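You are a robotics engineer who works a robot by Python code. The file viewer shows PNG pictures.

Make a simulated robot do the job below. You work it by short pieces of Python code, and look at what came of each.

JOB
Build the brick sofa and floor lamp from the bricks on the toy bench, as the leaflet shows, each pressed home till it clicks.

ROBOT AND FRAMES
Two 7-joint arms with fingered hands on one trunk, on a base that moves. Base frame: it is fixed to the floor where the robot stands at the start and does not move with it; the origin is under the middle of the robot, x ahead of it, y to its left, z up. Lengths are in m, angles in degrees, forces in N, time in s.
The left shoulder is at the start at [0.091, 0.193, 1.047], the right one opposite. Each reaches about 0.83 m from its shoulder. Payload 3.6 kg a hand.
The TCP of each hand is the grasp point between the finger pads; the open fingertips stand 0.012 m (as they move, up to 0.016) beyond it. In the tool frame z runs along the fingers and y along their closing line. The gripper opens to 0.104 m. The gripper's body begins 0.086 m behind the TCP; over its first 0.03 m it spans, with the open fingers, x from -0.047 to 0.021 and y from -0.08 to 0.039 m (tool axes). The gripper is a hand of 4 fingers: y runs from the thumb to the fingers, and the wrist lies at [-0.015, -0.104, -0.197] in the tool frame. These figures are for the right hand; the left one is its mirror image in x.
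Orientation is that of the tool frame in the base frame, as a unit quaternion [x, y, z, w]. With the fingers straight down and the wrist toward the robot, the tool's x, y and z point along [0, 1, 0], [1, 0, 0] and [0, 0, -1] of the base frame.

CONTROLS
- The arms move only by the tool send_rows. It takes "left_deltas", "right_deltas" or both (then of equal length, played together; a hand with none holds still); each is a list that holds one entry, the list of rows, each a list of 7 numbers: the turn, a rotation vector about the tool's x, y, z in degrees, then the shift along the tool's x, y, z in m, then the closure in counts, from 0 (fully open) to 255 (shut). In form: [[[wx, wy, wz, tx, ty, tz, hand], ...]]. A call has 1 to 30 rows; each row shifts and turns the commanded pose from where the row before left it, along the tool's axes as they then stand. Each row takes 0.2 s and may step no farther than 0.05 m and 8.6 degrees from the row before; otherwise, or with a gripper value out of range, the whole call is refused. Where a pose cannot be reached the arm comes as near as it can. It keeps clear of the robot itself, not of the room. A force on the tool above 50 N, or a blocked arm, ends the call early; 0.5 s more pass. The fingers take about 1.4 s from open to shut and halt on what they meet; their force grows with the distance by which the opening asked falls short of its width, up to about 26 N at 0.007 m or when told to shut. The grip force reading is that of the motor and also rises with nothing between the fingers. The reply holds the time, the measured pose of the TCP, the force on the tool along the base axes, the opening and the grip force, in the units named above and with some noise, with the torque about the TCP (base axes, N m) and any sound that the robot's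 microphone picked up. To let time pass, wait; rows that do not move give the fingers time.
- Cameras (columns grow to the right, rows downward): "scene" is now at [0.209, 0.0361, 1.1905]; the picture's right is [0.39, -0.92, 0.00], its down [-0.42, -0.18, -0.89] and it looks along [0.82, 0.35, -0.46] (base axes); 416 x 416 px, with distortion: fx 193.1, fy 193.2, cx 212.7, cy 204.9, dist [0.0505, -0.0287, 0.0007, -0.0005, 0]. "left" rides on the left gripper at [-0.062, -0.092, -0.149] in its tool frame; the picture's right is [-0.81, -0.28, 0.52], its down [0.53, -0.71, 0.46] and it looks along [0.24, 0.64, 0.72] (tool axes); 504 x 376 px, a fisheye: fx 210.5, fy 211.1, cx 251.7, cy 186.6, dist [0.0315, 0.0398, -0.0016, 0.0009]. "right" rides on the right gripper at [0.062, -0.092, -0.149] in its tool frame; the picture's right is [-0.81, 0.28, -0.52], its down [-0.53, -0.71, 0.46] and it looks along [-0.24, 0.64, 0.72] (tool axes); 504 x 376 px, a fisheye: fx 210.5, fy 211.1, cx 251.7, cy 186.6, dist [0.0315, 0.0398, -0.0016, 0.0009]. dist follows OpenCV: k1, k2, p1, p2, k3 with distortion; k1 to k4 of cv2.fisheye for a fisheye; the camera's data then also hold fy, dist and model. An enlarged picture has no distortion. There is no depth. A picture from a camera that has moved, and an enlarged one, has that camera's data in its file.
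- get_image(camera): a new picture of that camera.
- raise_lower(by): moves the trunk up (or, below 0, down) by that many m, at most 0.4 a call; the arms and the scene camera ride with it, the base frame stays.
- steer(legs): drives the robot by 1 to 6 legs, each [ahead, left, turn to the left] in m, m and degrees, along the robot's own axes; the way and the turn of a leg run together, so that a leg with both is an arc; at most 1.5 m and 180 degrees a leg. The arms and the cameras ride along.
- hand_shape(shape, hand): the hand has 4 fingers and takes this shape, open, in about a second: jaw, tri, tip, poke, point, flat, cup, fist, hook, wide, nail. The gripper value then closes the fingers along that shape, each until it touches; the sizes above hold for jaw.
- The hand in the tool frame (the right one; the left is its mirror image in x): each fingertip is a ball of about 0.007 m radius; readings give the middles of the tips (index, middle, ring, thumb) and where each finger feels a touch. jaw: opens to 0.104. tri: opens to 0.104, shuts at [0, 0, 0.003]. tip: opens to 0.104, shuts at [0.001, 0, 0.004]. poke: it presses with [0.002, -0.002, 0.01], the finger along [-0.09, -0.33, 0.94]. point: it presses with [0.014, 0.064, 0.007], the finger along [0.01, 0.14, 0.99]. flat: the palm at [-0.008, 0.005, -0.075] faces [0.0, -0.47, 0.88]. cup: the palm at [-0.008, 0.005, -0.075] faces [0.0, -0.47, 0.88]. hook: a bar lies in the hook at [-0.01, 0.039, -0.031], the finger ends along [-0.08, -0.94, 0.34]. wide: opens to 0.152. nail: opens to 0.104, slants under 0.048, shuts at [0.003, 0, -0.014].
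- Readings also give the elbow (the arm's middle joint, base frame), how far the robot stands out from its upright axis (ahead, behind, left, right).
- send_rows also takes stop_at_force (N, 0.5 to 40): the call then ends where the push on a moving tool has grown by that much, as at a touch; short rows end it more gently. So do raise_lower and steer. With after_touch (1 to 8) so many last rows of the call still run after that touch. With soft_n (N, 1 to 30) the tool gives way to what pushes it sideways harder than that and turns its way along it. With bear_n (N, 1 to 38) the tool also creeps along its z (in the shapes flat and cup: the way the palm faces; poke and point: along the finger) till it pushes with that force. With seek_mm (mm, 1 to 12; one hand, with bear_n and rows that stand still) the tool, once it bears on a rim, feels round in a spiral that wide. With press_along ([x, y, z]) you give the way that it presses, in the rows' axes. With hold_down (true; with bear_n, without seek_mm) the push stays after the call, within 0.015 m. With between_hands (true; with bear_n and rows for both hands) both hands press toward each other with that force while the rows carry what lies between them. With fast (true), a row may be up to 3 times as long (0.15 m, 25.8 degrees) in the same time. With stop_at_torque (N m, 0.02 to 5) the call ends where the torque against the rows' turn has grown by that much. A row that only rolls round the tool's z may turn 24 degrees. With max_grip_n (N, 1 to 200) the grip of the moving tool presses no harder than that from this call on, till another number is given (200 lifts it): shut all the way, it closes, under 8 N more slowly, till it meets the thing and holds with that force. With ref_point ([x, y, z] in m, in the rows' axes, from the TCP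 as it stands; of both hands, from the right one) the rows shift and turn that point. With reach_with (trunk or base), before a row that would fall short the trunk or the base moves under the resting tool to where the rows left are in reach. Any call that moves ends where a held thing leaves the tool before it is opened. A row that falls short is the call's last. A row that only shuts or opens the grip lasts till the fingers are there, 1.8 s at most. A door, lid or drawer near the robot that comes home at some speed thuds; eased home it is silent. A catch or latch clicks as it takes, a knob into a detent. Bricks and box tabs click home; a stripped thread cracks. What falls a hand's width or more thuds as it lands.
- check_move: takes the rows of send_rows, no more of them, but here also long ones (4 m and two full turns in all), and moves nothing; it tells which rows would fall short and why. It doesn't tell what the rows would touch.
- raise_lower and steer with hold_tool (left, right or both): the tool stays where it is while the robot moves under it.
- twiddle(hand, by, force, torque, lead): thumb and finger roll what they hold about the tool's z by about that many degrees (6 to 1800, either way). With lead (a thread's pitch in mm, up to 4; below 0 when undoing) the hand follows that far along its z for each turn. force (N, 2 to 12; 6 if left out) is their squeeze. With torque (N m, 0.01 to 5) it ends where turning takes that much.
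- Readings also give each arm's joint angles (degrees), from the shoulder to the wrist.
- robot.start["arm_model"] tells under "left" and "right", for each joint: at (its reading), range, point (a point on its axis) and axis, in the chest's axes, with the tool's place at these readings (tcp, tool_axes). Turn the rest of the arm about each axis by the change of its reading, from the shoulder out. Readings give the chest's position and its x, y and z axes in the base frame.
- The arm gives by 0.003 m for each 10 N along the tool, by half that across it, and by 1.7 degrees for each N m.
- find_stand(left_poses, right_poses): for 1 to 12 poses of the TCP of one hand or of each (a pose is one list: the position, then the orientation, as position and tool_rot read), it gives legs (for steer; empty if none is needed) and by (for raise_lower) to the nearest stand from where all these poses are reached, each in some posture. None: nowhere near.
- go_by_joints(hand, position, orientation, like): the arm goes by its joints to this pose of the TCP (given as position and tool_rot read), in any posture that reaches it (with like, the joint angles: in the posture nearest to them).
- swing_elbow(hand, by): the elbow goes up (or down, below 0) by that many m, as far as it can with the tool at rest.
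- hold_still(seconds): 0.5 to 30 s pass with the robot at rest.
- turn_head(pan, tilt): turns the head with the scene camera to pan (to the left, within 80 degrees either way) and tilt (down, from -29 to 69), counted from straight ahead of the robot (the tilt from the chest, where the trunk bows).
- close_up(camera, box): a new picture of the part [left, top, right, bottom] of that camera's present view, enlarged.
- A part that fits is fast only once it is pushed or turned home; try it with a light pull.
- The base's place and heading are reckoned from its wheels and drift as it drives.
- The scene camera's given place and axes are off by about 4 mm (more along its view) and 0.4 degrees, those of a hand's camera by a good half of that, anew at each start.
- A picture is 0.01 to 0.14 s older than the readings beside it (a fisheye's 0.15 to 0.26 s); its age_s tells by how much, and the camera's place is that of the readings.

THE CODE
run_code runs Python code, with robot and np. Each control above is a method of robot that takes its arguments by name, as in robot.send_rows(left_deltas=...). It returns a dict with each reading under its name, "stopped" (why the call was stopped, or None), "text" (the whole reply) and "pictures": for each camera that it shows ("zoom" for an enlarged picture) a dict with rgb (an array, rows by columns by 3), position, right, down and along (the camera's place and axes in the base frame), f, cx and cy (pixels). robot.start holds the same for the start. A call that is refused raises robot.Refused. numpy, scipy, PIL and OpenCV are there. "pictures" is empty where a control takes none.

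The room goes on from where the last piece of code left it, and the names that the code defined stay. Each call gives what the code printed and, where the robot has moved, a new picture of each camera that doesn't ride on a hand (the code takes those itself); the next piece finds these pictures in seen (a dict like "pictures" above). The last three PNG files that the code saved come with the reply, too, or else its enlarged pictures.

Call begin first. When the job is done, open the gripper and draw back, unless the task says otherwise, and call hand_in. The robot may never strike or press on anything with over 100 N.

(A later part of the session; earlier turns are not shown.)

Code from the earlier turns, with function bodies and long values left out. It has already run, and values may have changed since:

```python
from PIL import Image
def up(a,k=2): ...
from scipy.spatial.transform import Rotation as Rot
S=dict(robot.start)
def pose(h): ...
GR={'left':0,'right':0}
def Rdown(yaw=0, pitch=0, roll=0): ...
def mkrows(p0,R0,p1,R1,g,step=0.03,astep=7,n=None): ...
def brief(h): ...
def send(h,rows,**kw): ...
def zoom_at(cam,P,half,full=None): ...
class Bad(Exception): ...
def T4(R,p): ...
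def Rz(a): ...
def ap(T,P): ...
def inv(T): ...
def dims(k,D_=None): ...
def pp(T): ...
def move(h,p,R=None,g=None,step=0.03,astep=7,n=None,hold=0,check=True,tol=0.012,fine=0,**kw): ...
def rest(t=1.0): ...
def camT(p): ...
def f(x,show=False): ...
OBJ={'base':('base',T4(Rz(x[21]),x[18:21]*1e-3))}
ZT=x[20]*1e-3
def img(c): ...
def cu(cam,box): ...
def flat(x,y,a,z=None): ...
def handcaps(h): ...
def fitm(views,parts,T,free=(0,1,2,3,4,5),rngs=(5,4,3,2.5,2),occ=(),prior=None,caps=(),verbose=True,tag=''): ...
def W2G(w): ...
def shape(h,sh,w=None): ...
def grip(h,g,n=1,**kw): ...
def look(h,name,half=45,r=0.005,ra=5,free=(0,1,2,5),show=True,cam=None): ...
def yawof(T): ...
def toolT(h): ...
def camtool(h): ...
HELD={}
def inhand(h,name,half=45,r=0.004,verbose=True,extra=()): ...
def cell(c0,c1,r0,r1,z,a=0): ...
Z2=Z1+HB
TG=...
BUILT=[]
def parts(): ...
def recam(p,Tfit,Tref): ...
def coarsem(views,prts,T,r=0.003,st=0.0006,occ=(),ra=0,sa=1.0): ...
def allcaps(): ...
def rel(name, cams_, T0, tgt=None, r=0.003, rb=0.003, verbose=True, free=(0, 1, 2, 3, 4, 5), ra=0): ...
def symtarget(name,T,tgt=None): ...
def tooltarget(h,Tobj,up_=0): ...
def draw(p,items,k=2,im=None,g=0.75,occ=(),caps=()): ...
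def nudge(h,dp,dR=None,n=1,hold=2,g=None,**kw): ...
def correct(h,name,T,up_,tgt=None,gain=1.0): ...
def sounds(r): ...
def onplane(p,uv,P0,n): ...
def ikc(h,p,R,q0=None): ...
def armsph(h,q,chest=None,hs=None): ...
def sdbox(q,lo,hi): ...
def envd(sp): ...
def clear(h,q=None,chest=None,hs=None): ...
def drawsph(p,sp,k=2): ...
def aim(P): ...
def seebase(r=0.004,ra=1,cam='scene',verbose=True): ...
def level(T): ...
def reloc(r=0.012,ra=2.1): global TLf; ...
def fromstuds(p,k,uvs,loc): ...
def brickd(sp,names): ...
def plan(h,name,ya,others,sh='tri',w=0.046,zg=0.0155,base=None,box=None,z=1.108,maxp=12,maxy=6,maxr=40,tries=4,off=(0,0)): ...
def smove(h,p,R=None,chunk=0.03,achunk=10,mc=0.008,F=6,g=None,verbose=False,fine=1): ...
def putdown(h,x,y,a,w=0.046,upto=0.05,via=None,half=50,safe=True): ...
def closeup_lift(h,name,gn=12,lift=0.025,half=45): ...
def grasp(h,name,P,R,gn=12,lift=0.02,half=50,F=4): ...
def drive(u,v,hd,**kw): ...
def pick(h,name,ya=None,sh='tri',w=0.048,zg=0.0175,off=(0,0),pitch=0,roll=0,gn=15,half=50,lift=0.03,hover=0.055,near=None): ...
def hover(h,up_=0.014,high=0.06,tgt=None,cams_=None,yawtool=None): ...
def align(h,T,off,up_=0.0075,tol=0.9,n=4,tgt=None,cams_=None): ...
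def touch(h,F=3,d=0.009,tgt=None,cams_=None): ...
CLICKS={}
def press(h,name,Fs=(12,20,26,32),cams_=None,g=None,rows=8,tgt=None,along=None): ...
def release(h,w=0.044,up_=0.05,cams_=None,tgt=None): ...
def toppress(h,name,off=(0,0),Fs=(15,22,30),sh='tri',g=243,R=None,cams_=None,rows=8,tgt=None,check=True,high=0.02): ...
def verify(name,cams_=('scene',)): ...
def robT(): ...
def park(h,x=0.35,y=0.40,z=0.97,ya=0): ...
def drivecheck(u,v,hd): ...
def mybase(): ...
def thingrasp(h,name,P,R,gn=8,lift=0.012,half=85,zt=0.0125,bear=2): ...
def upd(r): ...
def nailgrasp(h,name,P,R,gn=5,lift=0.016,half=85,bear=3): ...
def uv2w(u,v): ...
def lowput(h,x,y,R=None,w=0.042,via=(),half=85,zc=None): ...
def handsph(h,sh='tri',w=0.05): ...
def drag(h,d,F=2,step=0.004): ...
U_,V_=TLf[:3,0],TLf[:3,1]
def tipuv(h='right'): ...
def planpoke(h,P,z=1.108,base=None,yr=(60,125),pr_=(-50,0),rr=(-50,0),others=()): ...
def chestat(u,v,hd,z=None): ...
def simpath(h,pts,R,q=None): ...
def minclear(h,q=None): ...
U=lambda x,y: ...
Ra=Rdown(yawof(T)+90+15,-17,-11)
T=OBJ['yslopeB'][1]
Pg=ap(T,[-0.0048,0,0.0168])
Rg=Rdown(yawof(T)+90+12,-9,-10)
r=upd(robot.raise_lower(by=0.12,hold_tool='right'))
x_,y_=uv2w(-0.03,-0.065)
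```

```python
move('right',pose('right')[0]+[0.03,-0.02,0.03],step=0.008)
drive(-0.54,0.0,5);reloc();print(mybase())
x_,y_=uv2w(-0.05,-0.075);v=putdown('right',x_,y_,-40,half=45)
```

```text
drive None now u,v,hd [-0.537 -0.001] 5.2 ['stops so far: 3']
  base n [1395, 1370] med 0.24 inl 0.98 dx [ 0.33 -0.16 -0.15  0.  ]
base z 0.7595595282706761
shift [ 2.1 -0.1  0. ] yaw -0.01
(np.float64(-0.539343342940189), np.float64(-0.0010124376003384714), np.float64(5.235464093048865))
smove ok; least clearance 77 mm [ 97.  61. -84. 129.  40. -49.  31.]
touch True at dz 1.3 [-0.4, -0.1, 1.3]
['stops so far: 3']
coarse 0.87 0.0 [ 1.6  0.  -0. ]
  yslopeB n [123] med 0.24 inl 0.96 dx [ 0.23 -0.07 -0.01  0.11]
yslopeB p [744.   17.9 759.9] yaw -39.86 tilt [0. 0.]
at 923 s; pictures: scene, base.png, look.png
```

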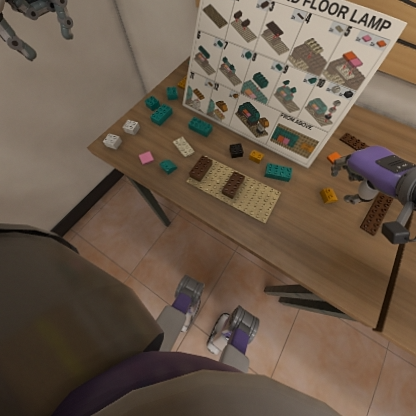

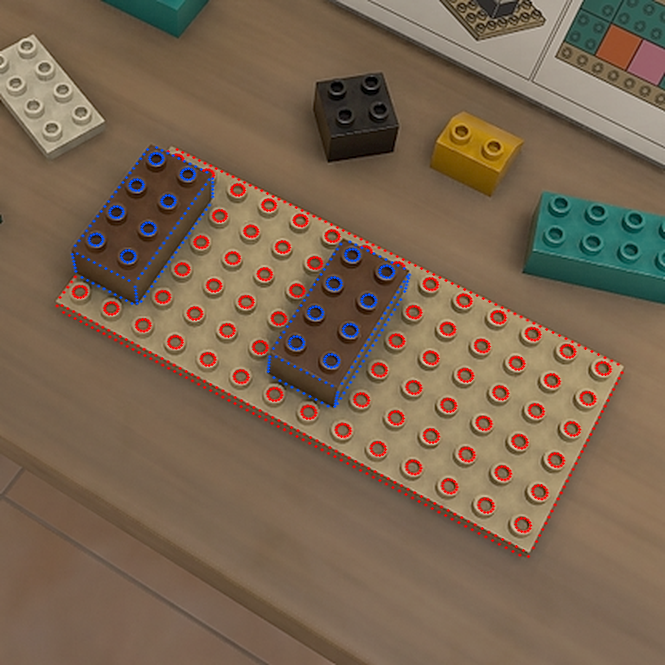

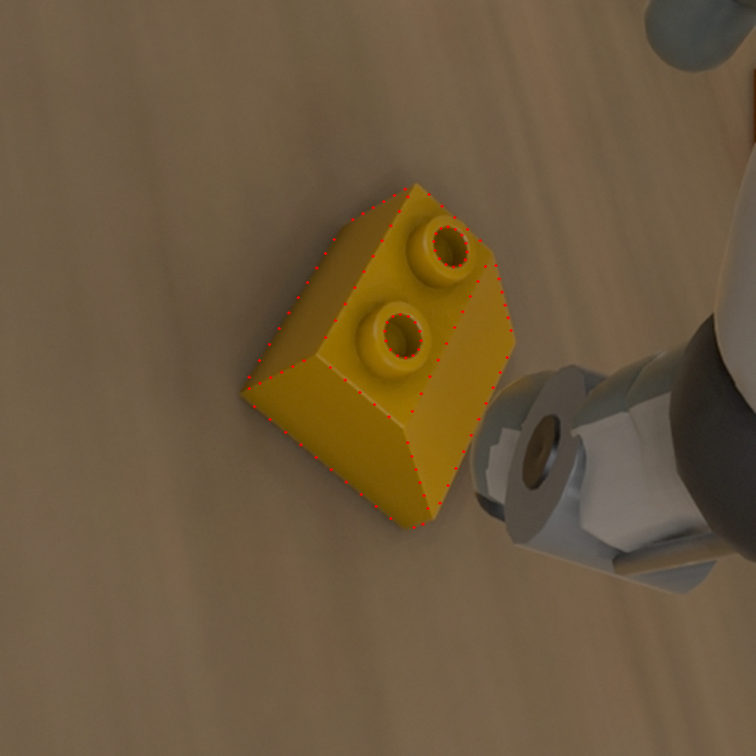

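```python
TG['bplateA']=cell(0,7,1,2,Z2);TG['bplateB']=cell(0,7,3,4,Z2)
def nailpick(h,name,ya,w=0.042,half=85,gn=6,lift=0.016,off=(0,0),hover=0.04):
    k,T=OBJ[name];T[2,3]=ZT;dy=round((ya-yawof(T))/90)*90;R=Rdown(yawof(T)+dy);P=ap(T,[0,0,hover]);p0=pose(h)[0];zt=max(p0[2],0.83)
    if p0[2]<zt-0.002: move(h,[p0[0],p0[1],zt],step=0.008)
    shape(h,'nail',w)
    smove(h,[P[0],P[1],min(zt,0.85)],R,chunk=0.06,achunk=16,fine=0);smove(h,P,R,fine=0);rest()
    look(h,name,half);T=OBJ[name][1];T[2,3]=ZT;R=Rdown(yawof(T)+dy)
    # stand on the bench, re-centre by the hand camera, then pinch
    o=R@np.array([0.0005*(1 if h=='right' else -1),-0.0005,-0.0058]);Pg=ap(T,[off[0],off[1],0])-o
    smove(h,Pg+[0,0,0.012],R,F=3)
    for i in range(3):
        rest(0.8);look(h,name,half,r=0.003,ra=0);T=OBJ[name][1];e=ap(T,[off[0],off[1],0])-o-pose(h)[0];print('  err',(e*1e3).round(1));dz=e[2];e[2]=0
        if np.linalg.norm(e)<0.0009: break
        nudge(h,e*0.8)
    r=nudge(h,[0,0,dz-0.005],n=12,hold=0,stop_at_force=2.5);print('touch',bool(r['stopped']),S.get(h+'_touch'))
    if not r['stopped']: raise Bad('no touch')
    HELD[h]=(name,inv(toolT(h))@OBJ[name][1]);g0=GR[h]
    send(h,[[0,0,0,0,0,0,g0]]*4,bear_n=3);print(S.get(h+'_mean force'),S.get(h+'_touch'))
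    r=send(h,[[0,0,0,0,0,0,255]]*3,bear_n=3,max_grip_n=gn);rest(0.5);print('width',S[h+'_grip_width'],'force',S[h+'_grasp_force'],S.get(h+'_touch'),sounds(r))
    r=nudge(h,[0,0,lift],n=max(2,int(lift/0.005)),hold=0);rest(0.8);print('lifted: width',S[h+'_grip_width'],S[h+'_grasp_force'],S.get(h+'_touch'),sounds(r))
    return inhand(h,name,half)
aim([0.9,0.02,0.77]);T=OBJ['bplateA'][1];print(simpath('right',[ap(T,[0,0,z_]) for z_ in(0.08,0.04,0.0)],Rdown(-6)))
v=nailpick('right','bplateA',-6)
```

```text
({'board': (2.0, 43), 'wedge': (74.0, 43), 'wall': (93.0, 32), 'table': (-12.0, 36)}, np.float64(0.0), array([ 98.,  29., -79.,  73.,  35., -68.,  70.]))
smove ok; least clearance 35 mm [102.  31. -74.  80.  38. -76.  67.]
smove ok; least clearance 21 mm [100.  31. -76.  78.  37. -73.  68.]
coarse 0.53 0.0 [-0.8  0.8 -0. ]
  bplateA n [297] med 0.18 inl 0.97 dx [ 0.24  0.36 -0.11 -0.06]
bplateA p [938.   14.2 759.8] yaw 83.87 tilt [0. 0.]
Traceback (most recent call last):
  File "code107", line 24, in <module>
    v=nailpick('right','bplateA',-6)
  File "code107", line 11, in nailpick
    smove(h,Pg+[0,0,0.012],R,F=3)
    ~~~~~^^^^^^^^^^^^^^^^^^^^^^^^
  File "code57", line 10, in smove
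    if c[0]<mc and c[0]<minclear(h)[0]: raise Bad('predicted clearance %s at chunk %d/%d'%(c,i,n))
                                        ^^^^^^^^^^^^^^^^^^^^^^^^^^^^^^^^^^^^^^^^^^^^^^^^^^^^^^^^^^
Bad: predicted clearance (0.0051, 'board', 43) at chunk 2/2
at 943 s; pictures: scene, look.png
```

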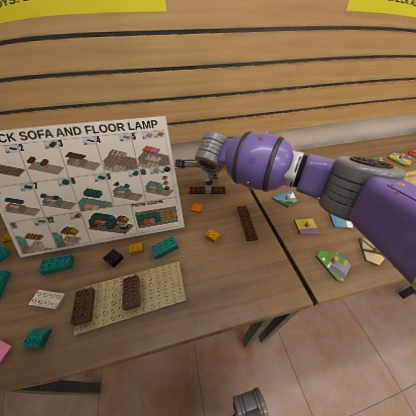

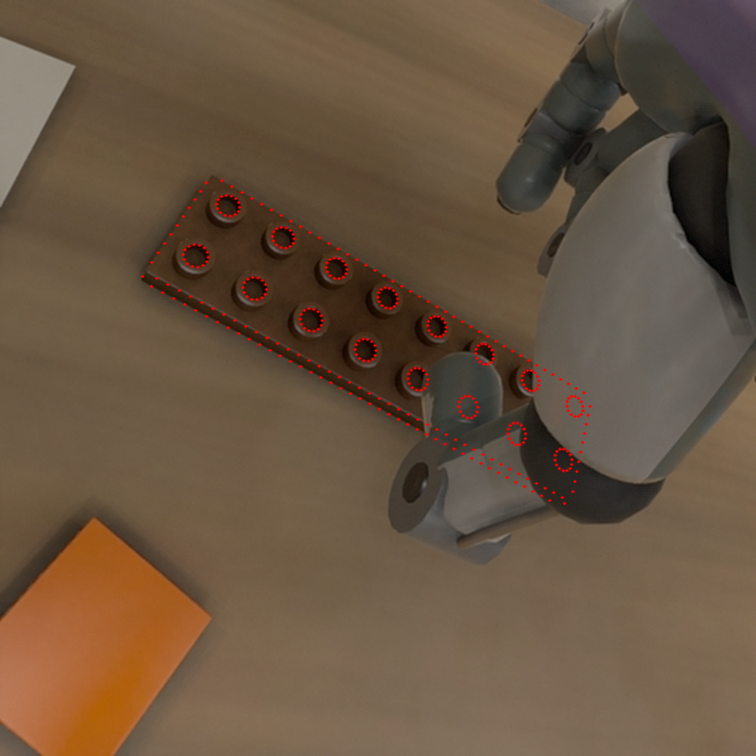

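```python
def nailpick(h,name,ya,w=0.042,half=85,gn=6,lift=0.016,off=(0,0),hover=0.04,roll=0,pitch=0,skip=False):
    k,T=OBJ[name];T[2,3]=ZT;dy=round((ya-yawof(T))/90)*90;R=Rdown(yawof(T)+dy,pitch,roll);P=ap(T,[0,0,hover]);p0=pose(h)[0];zt=max(p0[2],0.83)
    if not skip:
        if p0[2]<zt-0.002: move(h,[p0[0],p0[1],zt],step=0.008)
        shape(h,'nail',w)
        smove(h,[P[0],P[1],min(zt,0.85)],R,chunk=0.06,achunk=16,fine=0)
    smove(h,P,R,fine=0);rest()
    look(h,name,half);T=OBJ[name][1];T[2,3]=ZT;R=Rdown(yawof(T)+dy,pitch,roll)
    o=R@np.array([0.0005*(1 if h=='right' else -1),-0.0005,-0.009])+[0,0,-0.0032];Pg=ap(T,[off[0],off[1],0])-o
    smove(h,Pg+[0,0,0.009],R,F=3)
    for i in range(3):
        rest(0.8);look(h,name,half,r=0.003,ra=0);T=OBJ[name][1];e=ap(T,[off[0],off[1],0])-o-pose(h)[0];print('  err',(e*1e3).round(1));dz=e[2];e[2]=0
        if np.linalg.norm(e)<0.0009 or i==2: break
        nudge(h,e*0.7)
    r=nudge(h,[0,0,dz-0.005],n=12,hold=0,stop_at_force=2.5);print('touch',bool(r['stopped']),S.get(h+'_touch'))
    if not r['stopped']: raise Bad('no touch')
    HELD[h]=(name,inv(toolT(h))@OBJ[name][1]);g0=GR[h];al=[float(v) for v in R.T@np.array([0,0,-1.])]
    send(h,[[0,0,0,0,0,0,g0]]*4,bear_n=3,press_along=al);print(S.get(h+'_mean force'),S.get(h+'_touch'))
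    r=send(h,[[0,0,0,0,0,0,255]]*3,bear_n=3,max_grip_n=gn,press_along=al);rest(0.5);print('width',S[h+'_grip_width'],'force',S[h+'_grasp_force'],S.get(h+'_touch'),sounds(r))
    r=nudge(h,[0,0,lift],n=max(2,int(lift/0.005)),hold=0);rest(0.8);print('lifted: width',S[h+'_grip_width'],S[h+'_grasp_force'],S.get(h+'_touch'),sounds(r))
    return inhand(h,name,half)
T=OBJ['bplateA'][1];print(simpath('right',[ap(T,[0,0,z_]) for z_ in(0.04,0.0)],Rdown(-6,0,6)))
v=nailpick('right','bplateA',-6,roll=6,skip=True)
```

```text
({'board': (17.0, 43), 'wedge': (92.0, 43), 'wall': (96.0, 32), 'table': (-12.0, 36)}, np.float64(0.0), array([ 95.,  32., -74.,  77.,  36., -64.,  71.]))
smove ok; least clearance 34 mm [ 98.  34. -73.  80.  38. -69.  70.]
coarse 0.49 0.0 [-0.8  1.6 -0. ]
  bplateA n [276] med 0.17 inl 0.96 dx [ 0.35 -0.5  -0.29 -0.01]
bplateA p [936.9  13.8 759.7] yaw 83.86 tilt [0. 0.]
smove ok; least clearance 18 mm [ 95.  32. -75.  77.  36. -64.  71.]
coarse 0.47 -0.0 [ 0.8 -0.8 -0. ]
  bplateA n [274] med 0.13 inl 0.97 dx [-0.22  0.08  0.19  0.07]
bplateA p [937.6  14.3 760.1] yaw 83.94 tilt [0. 0.]
  err [ 0.6 -0.2 -9. ]
touch True [[0.0053, 0.0249, -0.0062], None, None, None]
[0.65, -0.48, 2.37] [[0.0046, 0.0257, -0.0059], None, None, [-0.0032, -0.026, -0.0068]]
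width 0.0268 force 6.5 [[-0.0003, 0.0151, -0.0105], None, None, [0.0005, -0.0169, -0.0099]] ['stops so far: 3']
lifted: width 0.0261 6.1 [[-0.0006, 0.0151, -0.0099], None, None, [0.0007, -0.0174, -0.0098]] ['stops so far: 3']
coarse 0.44 2.5 [ 0.   3.2 -0.8]
  bplateA n [250] med 0.16 inl 0.98 dx [-0.45 -0.12  0.58 -1.69  3.14 -1.3 ]
bplateA p [934.3  15.2 773.5] yaw 85.09 tilt [-1.45  3.26] in tool [-2.4 -1.3 -6.9]
at 957 s; pictures: scene, look.png
```

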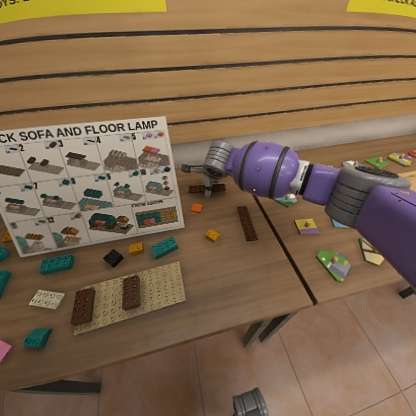

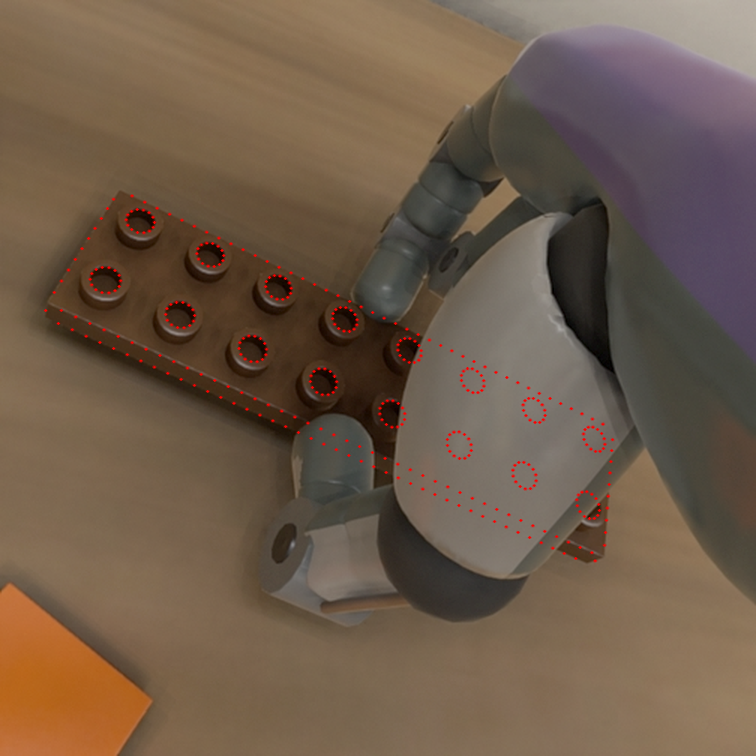

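```python
smove('right',pose('right')[0]-0.03*V_-0.02*U_+[0,0,0.04],fine=0)
smove('right',list(uv2w(-0.03,-0.10))+[0.83],Rdown(9,0,0),chunk=0.06,fine=0);rest();v=inhand('right','bplateA',85,r=0.003)
park('left',0.30,0.42,0.97,10)
if drivecheck(-0.65,0.17,0)>0.04:
    drive(-0.65,0.17,0,stop_at_force=20);reloc();print(mybase());brief('right');v=inhand('right','bplateA',85,r=0.003)
```

```text
smove ok; least clearance 43 mm [ 96.  40. -72.  89.  38. -71.  70.]
smove ok; least clearance 92 mm [ 94.  51. -75. 125.  36. -84.  75.]
coarse 0.40 2.5 [ 1.6 -0.8 -2.4]
  bplateA n [256] med 0.17 inl 0.92 dx [0.02 0.39 1.08 1.76 2.61 0.07]
bplateA p [765.4  -7.8 836.5] yaw 102.80 tilt [-1.65 11.85] in tool [-1.  -0.9 -5.4]
left {'board': 305.0, 'wedge': 320.0, 'wall': 517.0, 'table': 197.0, 'leftwall': 372.0}
right {'board': 78.0, 'wedge': 133.0, 'wall': 269.0, 'table': 58.0, 'leftwall': 900.0}
drive None now u,v,hd [-0.649  0.167] 0.2 ['stops so far: 3']
  base n [1259, 1228] med 0.15 inl 0.99 dx [ 0.09 -0.26 -0.1   0.  ]
base z 0.7595444929573651
shift [ 1.7 -2.5  0. ] yaw -0.02
(np.float64(-0.6499776301811274), np.float64(0.16954521310627332), np.float64(0.2594295528110955))
right p [0.631  0.1038 0.8294] yaw 4.5 z [-0.003 -0.003 -1.   ] F [-0.4, 0.0, 0.0] w 0.0251 gf 5.8 t 976.7 stop: None
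coarse 0.45 -2.5 [-1.6 -0.8  1.6]
  bplateA n [250] med 0.18 inl 0.90 dx [ 0.41  0.57  0.5   0.5   0.24 -0.69]
bplateA p [630.6 102.1 837.1] yaw 94.81 tilt [-0.28 12.15] in tool [-1.7 -0.6 -7.7]
at 977 s; pictures: scene, base.png, look.png
```

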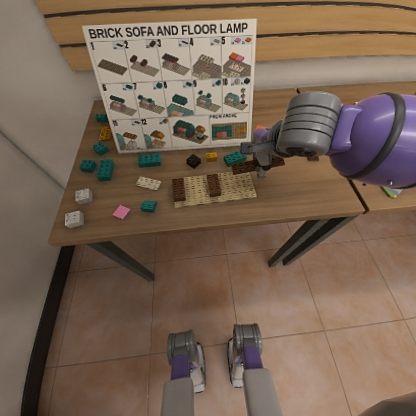

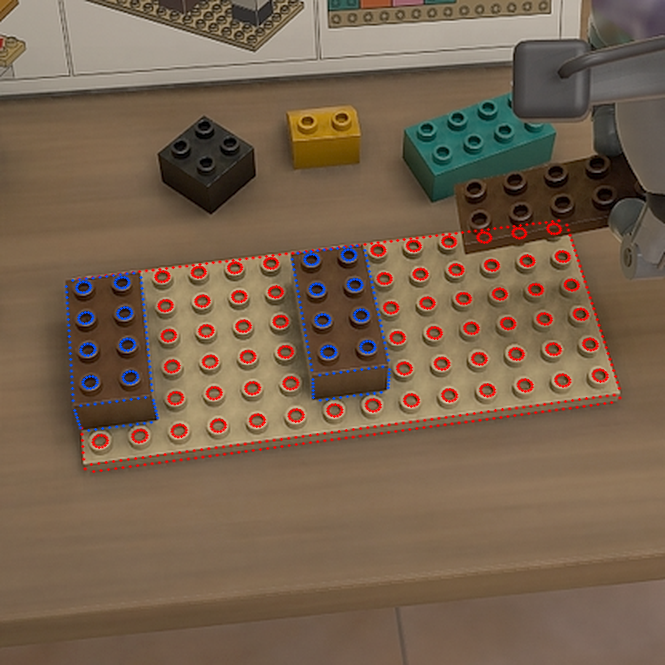

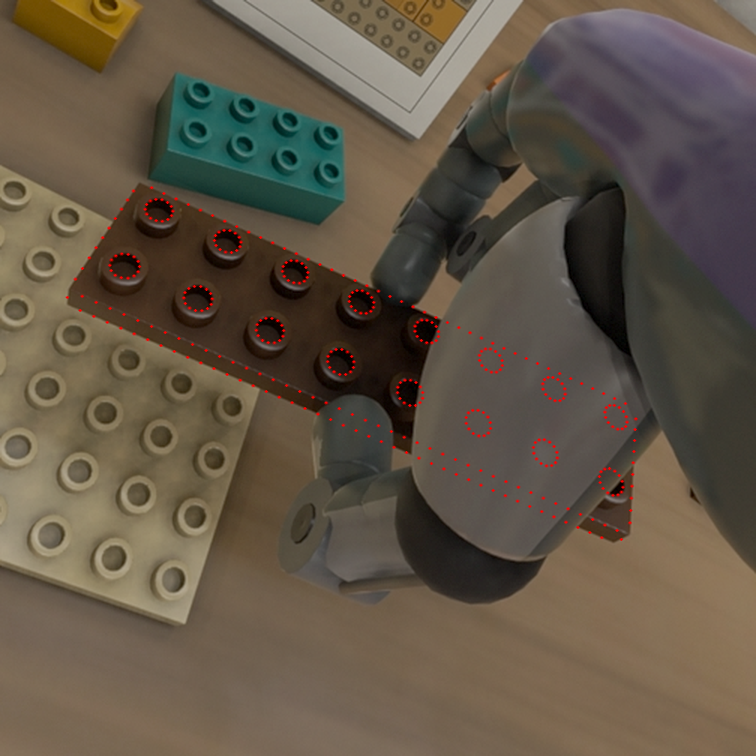

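```python
move('left',[0.60,0.43,0.86],Rdown(-55,-15),step=0.015,astep=4);aim([0.6,0.25,0.78])
T,off=hover('right',up_=0.016,high=0.04,cams_=['right','scene','left'])
T,off=align('right',T,off,up_=0.009,cams_=['right','scene','left'])
```

```text
smove ok; least clearance 138 mm [ 91.  31. -77. 123.  30. -85.  86.]
smove ok; least clearance 114 mm [ 88.  31. -79. 120.  25. -81.  85.]
  right n [524, 707] med 0.17 inl 0.97 dx [ 0.18  0.23 -0.78  0.09 -0.06 -0.1 ]
  scene n [508, 631] med 0.18 inl 0.93 dx [ 0.35  0.48 -0.45  0.01 -0.12 -0.07]
  left n [732, 782] med 0.54 inl 0.81 dx [-1.69 -0.41  1.28 -0.04  0.06  0.03]
  bplateA n [252, 189, 417] med 0.35 inl 0.91 dx [-0.65 -0.77 -1.51 -0.94  2.96 -2.02]
bplateA off(col,row,up) mm [ 1.34  0.62 12.92] yaw 0.47 tilt [-2.79 -1.25] | base p [612.4 212.  759.2] yaw -80.42 tilt [-0.1   0.05]
  asked [-0.88  1.36 -3.74] got [-1.8  1.3 -2.7] rot asked [ 2.55  1.69 -0.49] got [ 2.15  1.68 -0.32]
bplateA off(col,row,up) mm [-0.26 -0.69 10.06] yaw -0.03 tilt [-0.32 -0.13] | base p [611.  212.1 759.8] yaw -80.31 tilt [-0.08 -0.03]
at 996 s; pictures: scene
```

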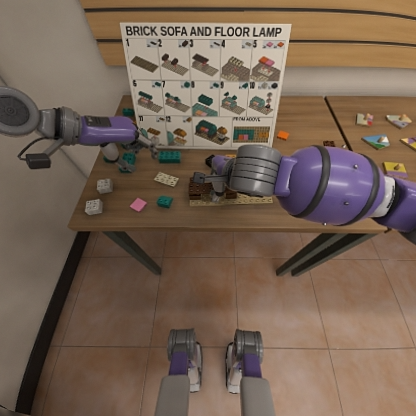

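```python
def save(a,n):
    if max(a.shape[:2])>1800: a=up(a,1800/max(a.shape[:2]))
    Image.fromarray(a).save(n)
C3=['right','scene','left']
T,off=touch('right',F=2,d=0.011,cams_=C3)
```

```text
touch True [0.46, 0.06, 0.86] None
bplateA off(col,row,up) mm [-1.5   0.55  4.24] yaw 1.20 tilt [-0.08 -0.35] | base p [610.7 212.  758.5] yaw -80.19 tilt [-0.06 -0.07]
at 999 s; pictures: scene, rel.png
```

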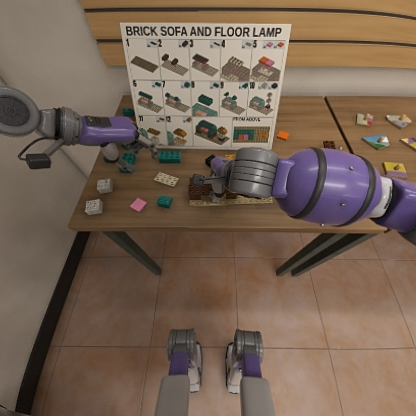

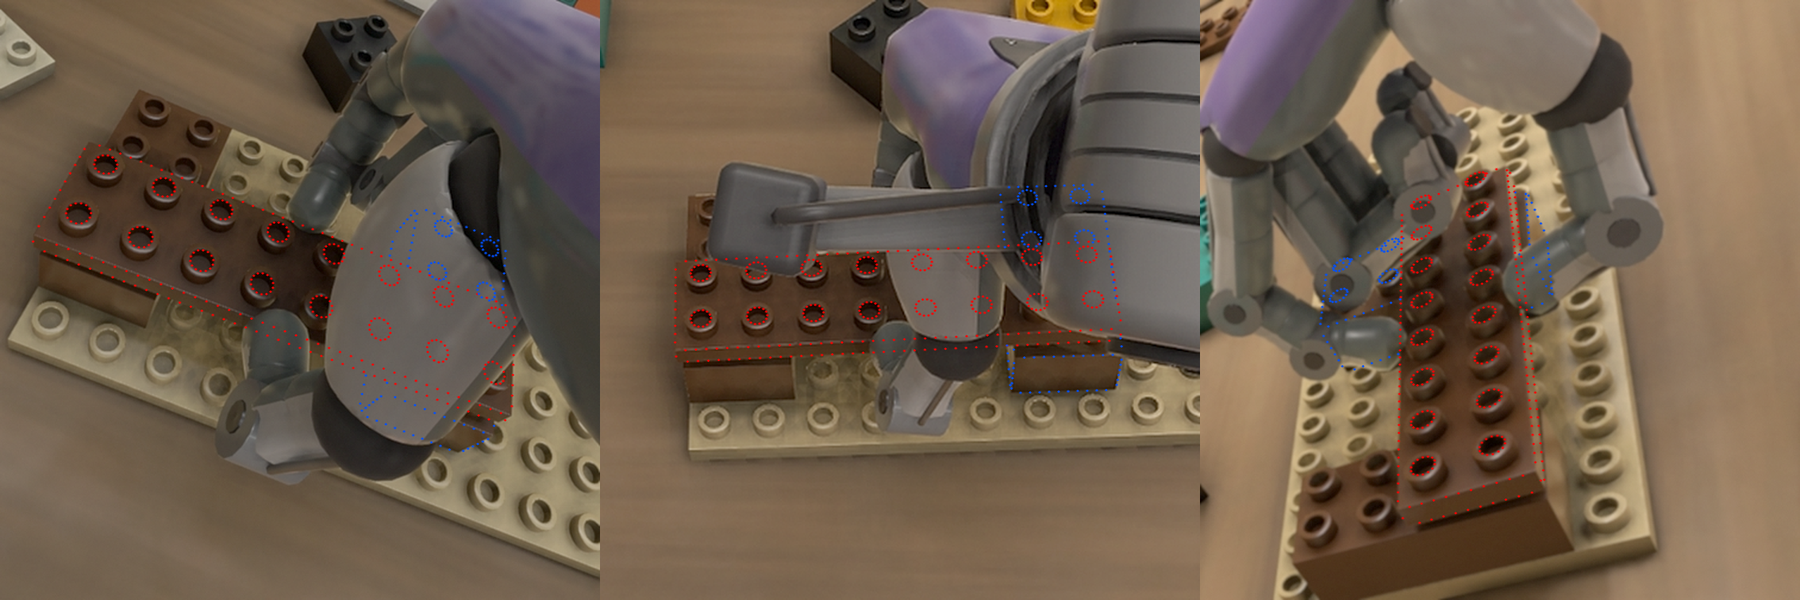

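```python
def seated(off): return np.hypot(off[0],off[1])<0.55 and off[2]<3.85
def settle(h,T,off,n=5,cams_=None,tgt=None,F=1.5):
    name=HELD[h][0]
    for i in range(n):
        Tt=symtarget(name,T,tgt);ye=yawof(inv(Tt)@T)
        if seated(off) and abs(ye)<0.7: break
        d=Tt[:3,3]-T[:3,3];d[2]=0;p0,R0=pose(h);dR=Rz(-ye*0.9);dp=d*0.8+(dR-np.eye(3))@(p0-T[:3,3])
        al=[float(v) for v in R0.T@np.array([0,0,-1.])]
        r=send(h,mkrows(p0,R0,p0+dp,dR@R0,GR[h],n=3)+[[0,0,0,0,0,0,GR[h]]]*2,bear_n=F,press_along=al);rest(0.8);print('  slide',(dp*1e3).round(2),'turn %.1f'%(-ye),S[h+'_mean force'],r.get('heard'))
        T,off=rel(name,cams_ or [h,'scene'],toolT(h)@HELD[h][1],tgt,r=0.003,rb=0.003,verbose=False,ra=1.0);HELD[h]=(name,inv(toolT(h))@T)
    return T,off
T,off=settle('right',T,off,n=4,cams_=C3)
```

```text
slide [-0.17 -1.29  0.  ] turn -1.2 [0.54, 0.32, 1.91] None
bplateA off(col,row,up) mm [-0.01  0.    3.65] yaw -0.08 tilt [-0.06  0.19] | base p [609.9 210.8 760.8] yaw -79.94 tilt [-0.09  0.07]
at 1001 s; pictures: scene, rel.png
```

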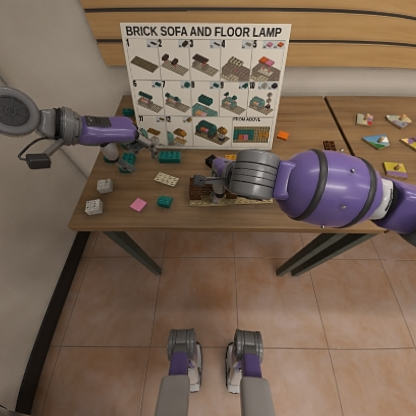

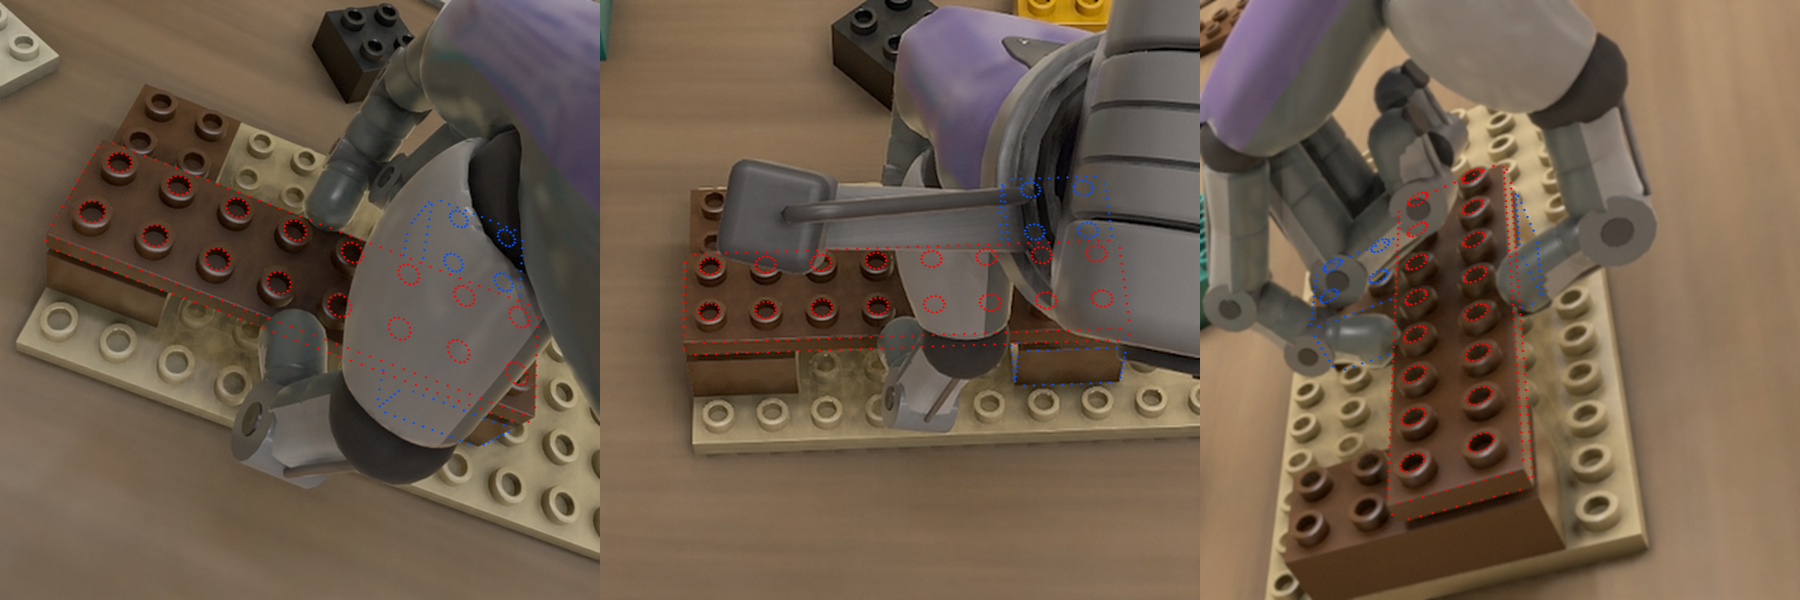

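```python
def bear(h,F,n=6):
    R0=pose(h)[1];al=[float(v) for v in R0.T@np.array([0,0,-1.])];z0=pose(h)[0][2]
    r=send(h,[[0,0,0,0,0,0,GR[h]]]*n,bear_n=F,press_along=al);print('bear',F,'dz %.1f'%((pose(h)[0][2]-z0)*1e3),S.get(h+'_mean force'),r.get('heard'),r['stopped'],S[h+'_grip_width']);return r
bear('right',5);bear('right',1)
T,off=release('right',w=0.04,up_=0.04,cams_=C3)
```

```text
bear 5 dz -0.4 [-0.21, -0.13, 3.86] None None 0.0258
bear 1 dz 0.1 [0.19, -0.05, 1.69] None None 0.0254
None None
bplateA off(col,row,up) mm [0.02 0.1  3.38] yaw 0.02 tilt [ 0.03 -0.06] | base p [609.7 211.9 759.8] yaw -80.10 tilt [-0.07  0.02]
at 1009 s; pictures: scene, rel.png
```

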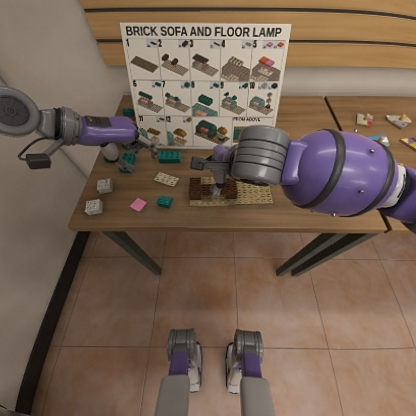

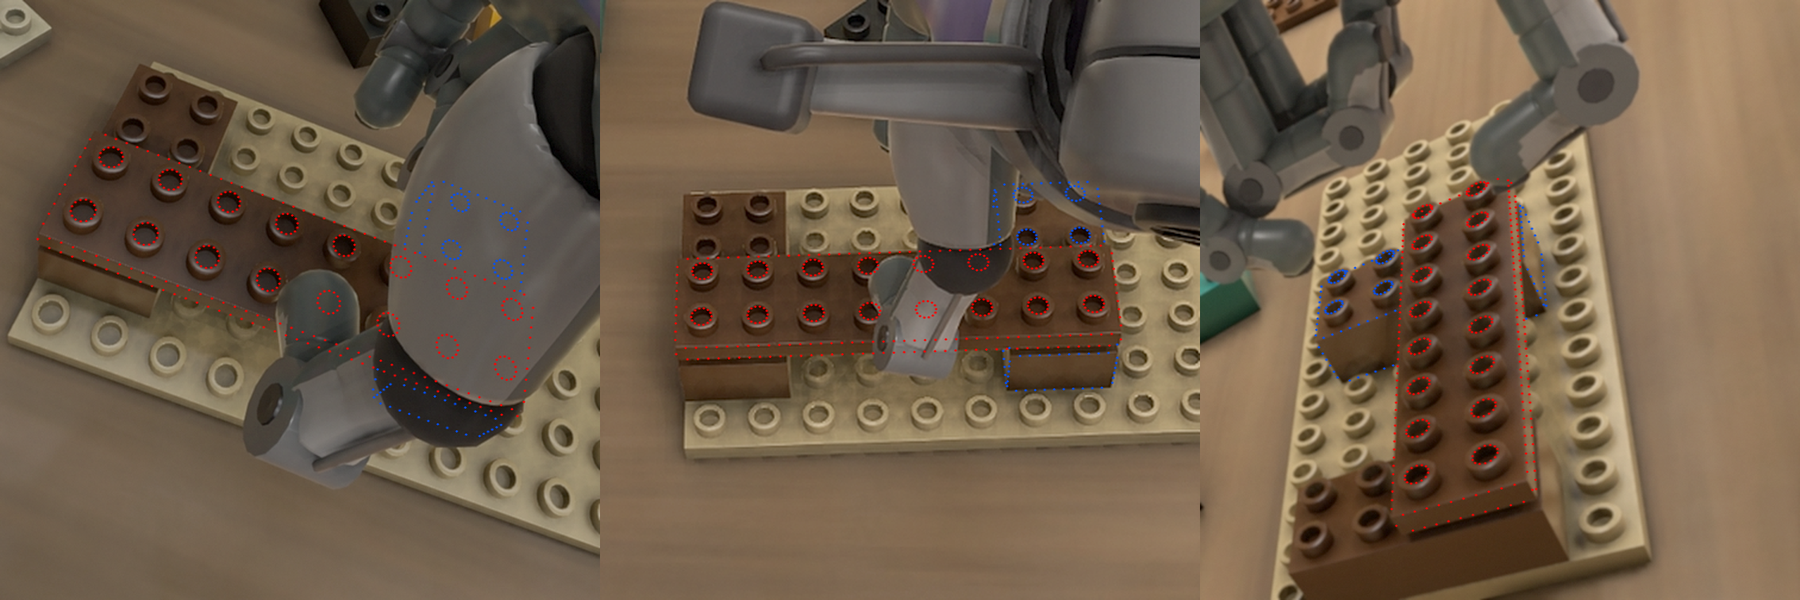

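```python
def Rpoke(h,ya):
    d=np.array([-0.09*(1 if h=='right' else -1),-0.33,0.94]);d/=np.linalg.norm(d);R=Rdown(ya)
    return R@Rot.align_vectors([[0,0,1.]],[d])[0].as_matrix()
def poke(h,name,off=(0,0),Fs=(10,16,22,28),ya=None,cams_=None,rows=7,tgt=None,check=True,nest=True,stop=True,zextra=0.0035,high=0.02):
    k=OBJ[name][0];Tt=OBJ['base'][1]@(TG[name] if tgt is None else tgt);R=Rpoke(h,(50 if h=='right' else -40) if ya is None else ya)
    top=dims(k)[2]+0.0004+zextra;p0=pose(h)[0];Pc=ap(Tt,[off[0],off[1],top+0.0075])   # ball centre at touch
    if S[h+'_shape']!='poke':
        if p0[2]<Pc[2]+0.04: move(h,[p0[0],p0[1],Pc[2]+0.04],step=0.008)
        shape(h,'poke');rest(0.5)
    tv=R@np.array(S[h+'_fingertips'][0]);p0=pose(h)[0];Ph=Pc-tv+[0,0,high];zt=max(p0[2],Ph[2])
    if zt>p0[2]+0.002: move(h,[p0[0],p0[1],zt],step=0.008)
    smove(h,[Ph[0],Ph[1],zt],R,chunk=0.06,achunk=16,fine=0);move(h,Pc-tv+[0,0,0.009],R,step=0.005,stop_at_force=3);rest(0.8)
    # refine against the build as this hand's camera sees it
    full=img(h);v=zoom_at(h,Pc,70,full);Tf=coarsem([v],parts(),OBJ['base'][1],0.004,occ=[(k,OBJ[name][1])] if name not in BUILT else ());Tf=fitm([v],parts(),Tf,free=(0,1,2,5),caps=allcaps(),occ=[(k,OBJ[name][1])] if name not in BUILT else (),prior=[0,0,0.5,0,0,0],verbose=False)
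    sh=ap(Tf@inv(OBJ['base'][1]),Pc)-Pc
    if np.linalg.norm(sh)<0.006: Pc=Pc+sh*[1,1,0]
    e=Pc-(pose(h)[0]+tv);e[2]=0;print('  finger off',(e*1e3).round(1))
    if np.linalg.norm(e)>0.0008: nudge(h,e*0.8)
    r=nudge(h,[0,0,-0.017],n=12,hold=0,stop_at_force=2.5);print('touch',bool(r['stopped']),((pose(h)[0]+tv-Pc)*1e3).round(1),r.get('heard'))
    if not r['stopped']: raise Bad('no touch')
    for F in Fs:
        r=bear(h,F,rows)
        if r.get('heard'): CLICKS.setdefault(name,[]).append((r['heard'],F))
        if r['stopped'] or (stop and r.get('heard')): break
    print('  tip',S[h+'_fingertips'][0],S.get(h+'_touch'))
    r=bear(h,1.5,8)
    if r.get('heard'): CLICKS.setdefault(name,[]).append((r['heard'],0))
    r=nudge(h,[0,0,0.012],n=5,hold=0);r2=nudge(h,[0,0,0.035],n=4,hold=0);rest(0.8)
    if r.get('heard') or r2.get('heard'): print('heard on lift',r.get('heard'),r2.get('heard'))
    if check:
        To=OBJ['base'][1];Tn=seebase(0.007,1.4,verbose=False);OBJ['base']=('base',Tn);print('  base moved',((Tn[:3,3]-To[:3,3])*1e3).round(1))
        return rel(name,cams_ or ['scene',h],Tn@inv(To)@OBJ[name][1],tgt,r=0.003,rb=0.003,verbose=False)
T,off=poke('right','bplateA',cams_=['scene','right','left'])
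```

```text
smove ok; least clearance 141 mm [ 92.  46. -82. 126.  29. -44.  52.]
  finger off [2.3 1.3 0. ]
touch True [0.9 0.7 1.7] None
bear 10 dz -0.1 [-0.65, -0.48, 8.13] None None 0.0
bear 16 dz -1.5 [-0.53, -0.34, 14.18] None None 0.0
bear 22 dz -1.2 [-0.02, -1.33, 20.69] None None 0.0
bear 28 dz 0.1 [-0.68, -3.03, 27.01] None None 0.0
  tip [0.0018, 0.0014, 0.0029] [[0.0049, 0.0034, 0.011], None, None, None]
bear 1.5 dz 0.3 [0.18, 0.27, 5.52] None None 0.0
  base moved [ 1.6 -0.3 -0.8]
bplateA off(col,row,up) mm [-0.01  0.05  2.06] yaw 0.03 tilt [0.04 6.85] | base p [611.2 211.6 759.3] yaw -80.00 tilt [-0.04  0.  ]
at 1035 s; pictures: scene, base.png, rel.png
```

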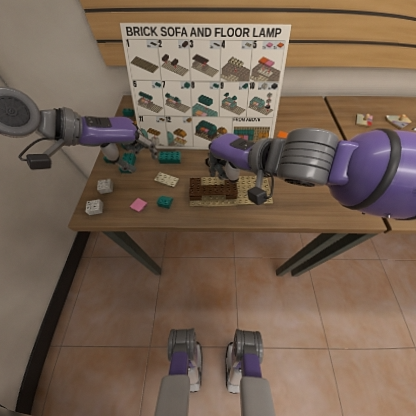

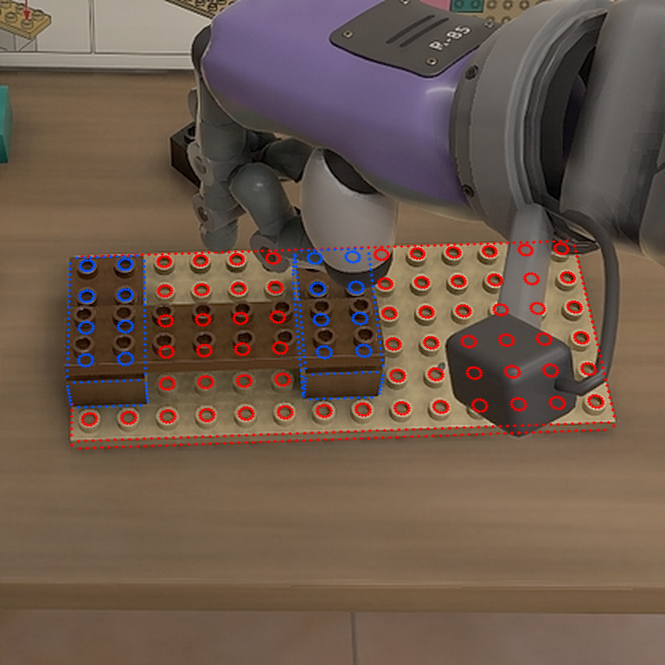

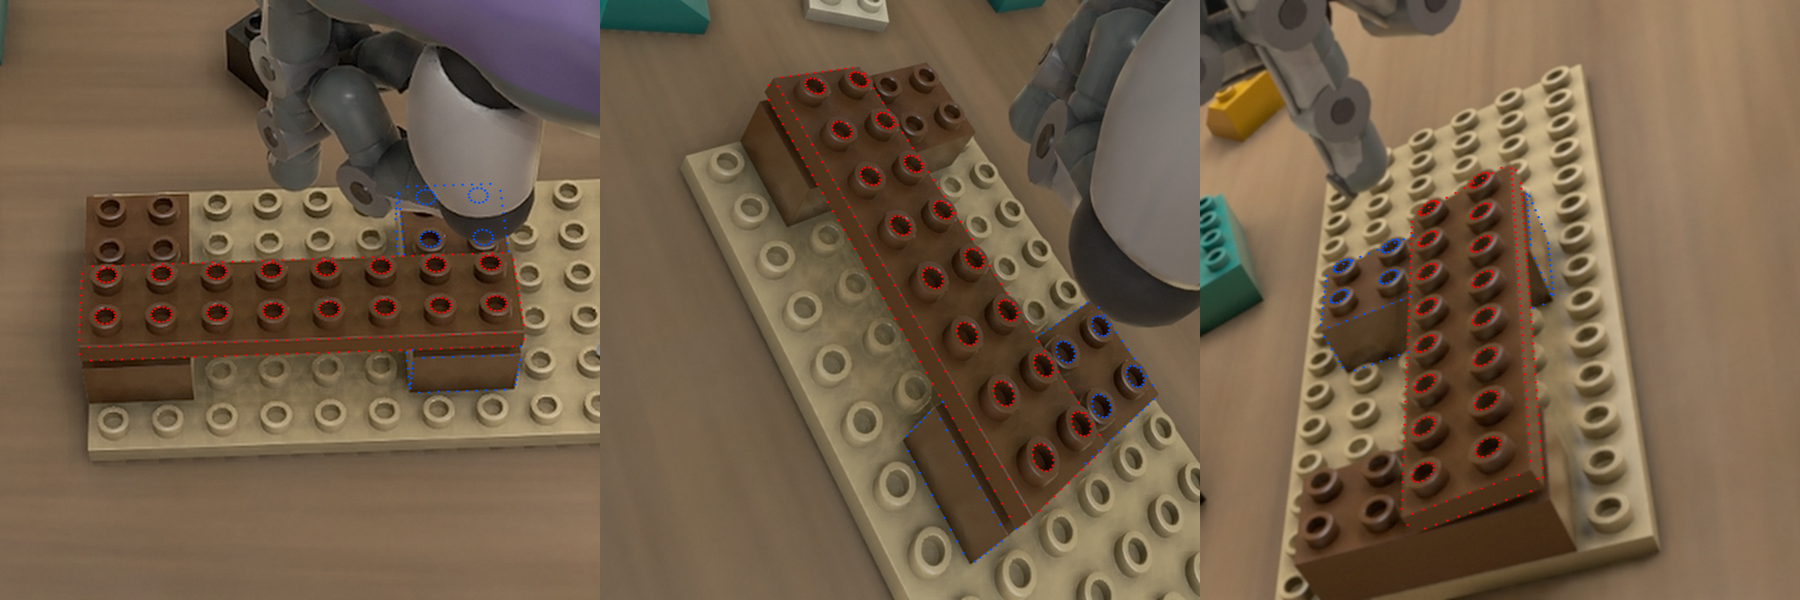

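```python
T,off=poke('right','bplateA',off=(0.002,-0.0105),cams_=['scene','right','left'],Fs=(10,16,22,28),zextra=0.005)
```

```text
smove ok; least clearance 150 mm [ 91.  48. -79. 128.  31. -46.  51.]
  finger off [0.1 1.2 0. ]
touch True [-0.5  2.   0.8] None
bear 10 dz -3.4 [-0.78, 0.15, 6.68] None None 0.0
bear 16 dz -3.6 [-2.59, -1.11, 13.95] None None 0.0
bear 22 dz -0.3 [-1.22, 0.43, 21.21] None None 0.0
bear 28 dz 0.0 [2.2, 3.79, 26.9] None None 0.0
  tip [0.0028, -0.0046, 0.001] [[-0.0009, -0.0028, 0.0074], None, None, None]
bear 1.5 dz -3.1 [0.25, 0.62, 3.25] None None 0.0
  base moved [-6.3 -1.6  0.1]
bplateA off(col,row,up) mm [-0.03 -2.34  2.06] yaw -0.00 tilt [ 0.05 12.2 ] | base p [605.1 210.  759.2] yaw -83.26 tilt [-0.03  0.  ]
at 1055 s; pictures: scene, base.png, rel.png
```

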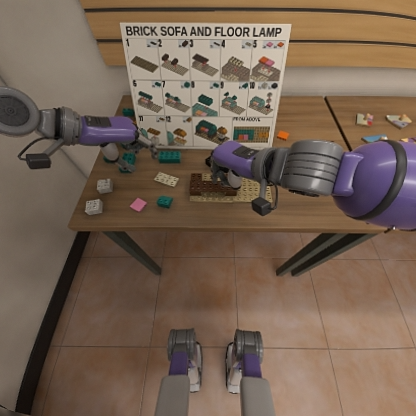

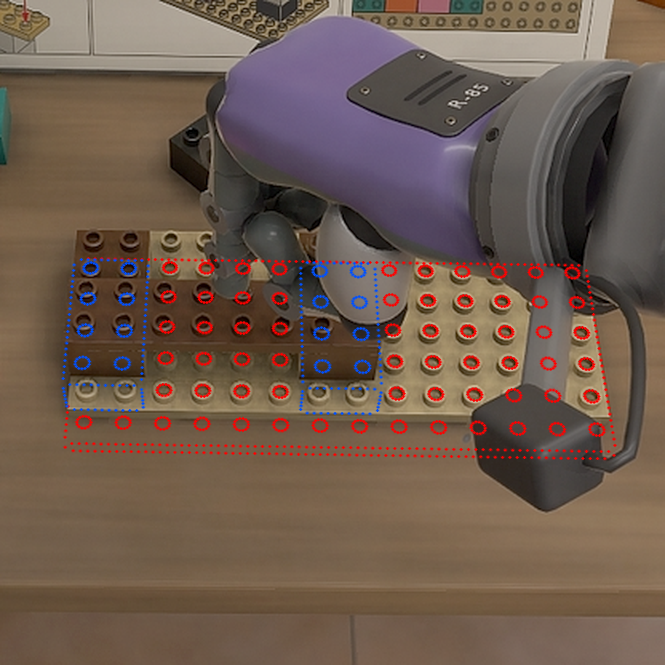

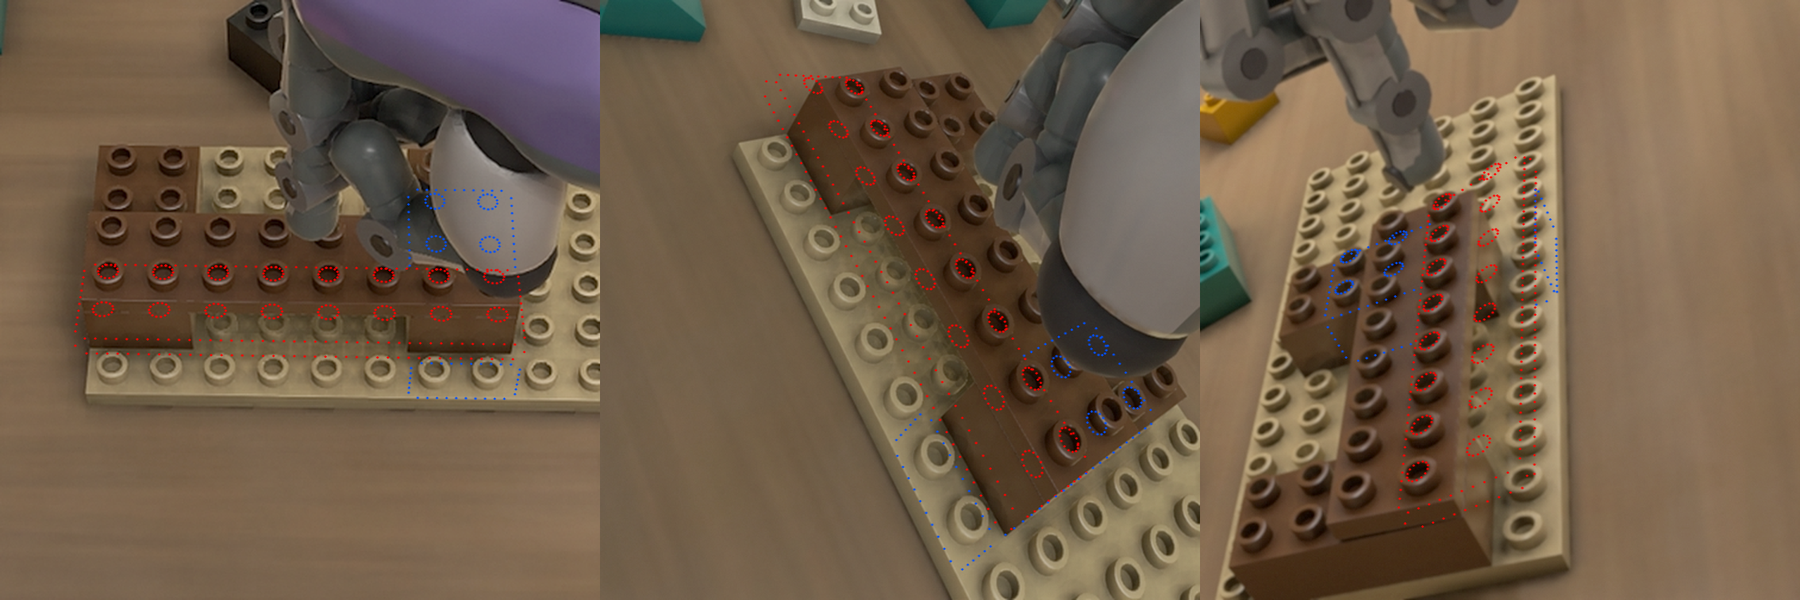

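```python
def findbase(r=0.02,ra=6,extra=()):
    Tb=level(OBJ['base'][1]);Tb[2,3]=ZT-0.0004;full=img('scene');d=np.linalg.norm(full['position']-Tb[:3,3]);v=zoom_at('scene',Tb[:3,3]+[0,0,0.01],full['f']*0.16/d,full)
    OBJ['base']=('base',coarsem([v],parts()+[(OBJ[n][0],TG[n]) for n in extra],Tb,r,st=0.0012,ra=ra,sa=0.75));T=seebase(0.001,0,verbose=False);OBJ['base']=('base',T);print('  base moved',((T[:3,3]-Tb[:3,3])*1e3).round(1),'turned %.1f'%(yawof(T)-yawof(Tb)));return T@inv(Tb)
move('right',pose('right')[0]+[0,-0.08,0.03],step=0.012);rest()
findbase(extra=['bplateA'])
T,off=rel('bplateA',['scene','right','left'],OBJ['base'][1]@TG['bplateA']@T4(np.eye(3),[0,0,0.001]),r=0.002,rb=0.003)
```

```text
base moved [15.7  1.8 -0.2] turned -0.0
  scene n [1020, 1273] med 0.12 inl 0.99 dx [-0.01 -0.65  0.12  0.07 -0.   -0.01]
  right n [830, 1382] med 0.18 inl 0.98 dx [ 0.42 -0.78  0.74  0.05  0.04 -0.1 ]
  left n [1406, 1387] med 0.46 inl 0.82 dx [-2.14 -0.7   1.69  0.   -0.01  0.03]
  bplateA n [479, 474, 464] med 0.27 inl 0.96 dx [-0.01  0.1  -0.21  2.47  0.02 -0.01]
bplateA off(col,row,up) mm [0.01 0.17 0.69] yaw 0.00 tilt [ 0.02 -2.41] | base p [620.8 211.8 759.5] yaw -83.29 tilt [-0.07 -0.01]
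at 1058 s; pictures: scene, base.png, rel.png
```

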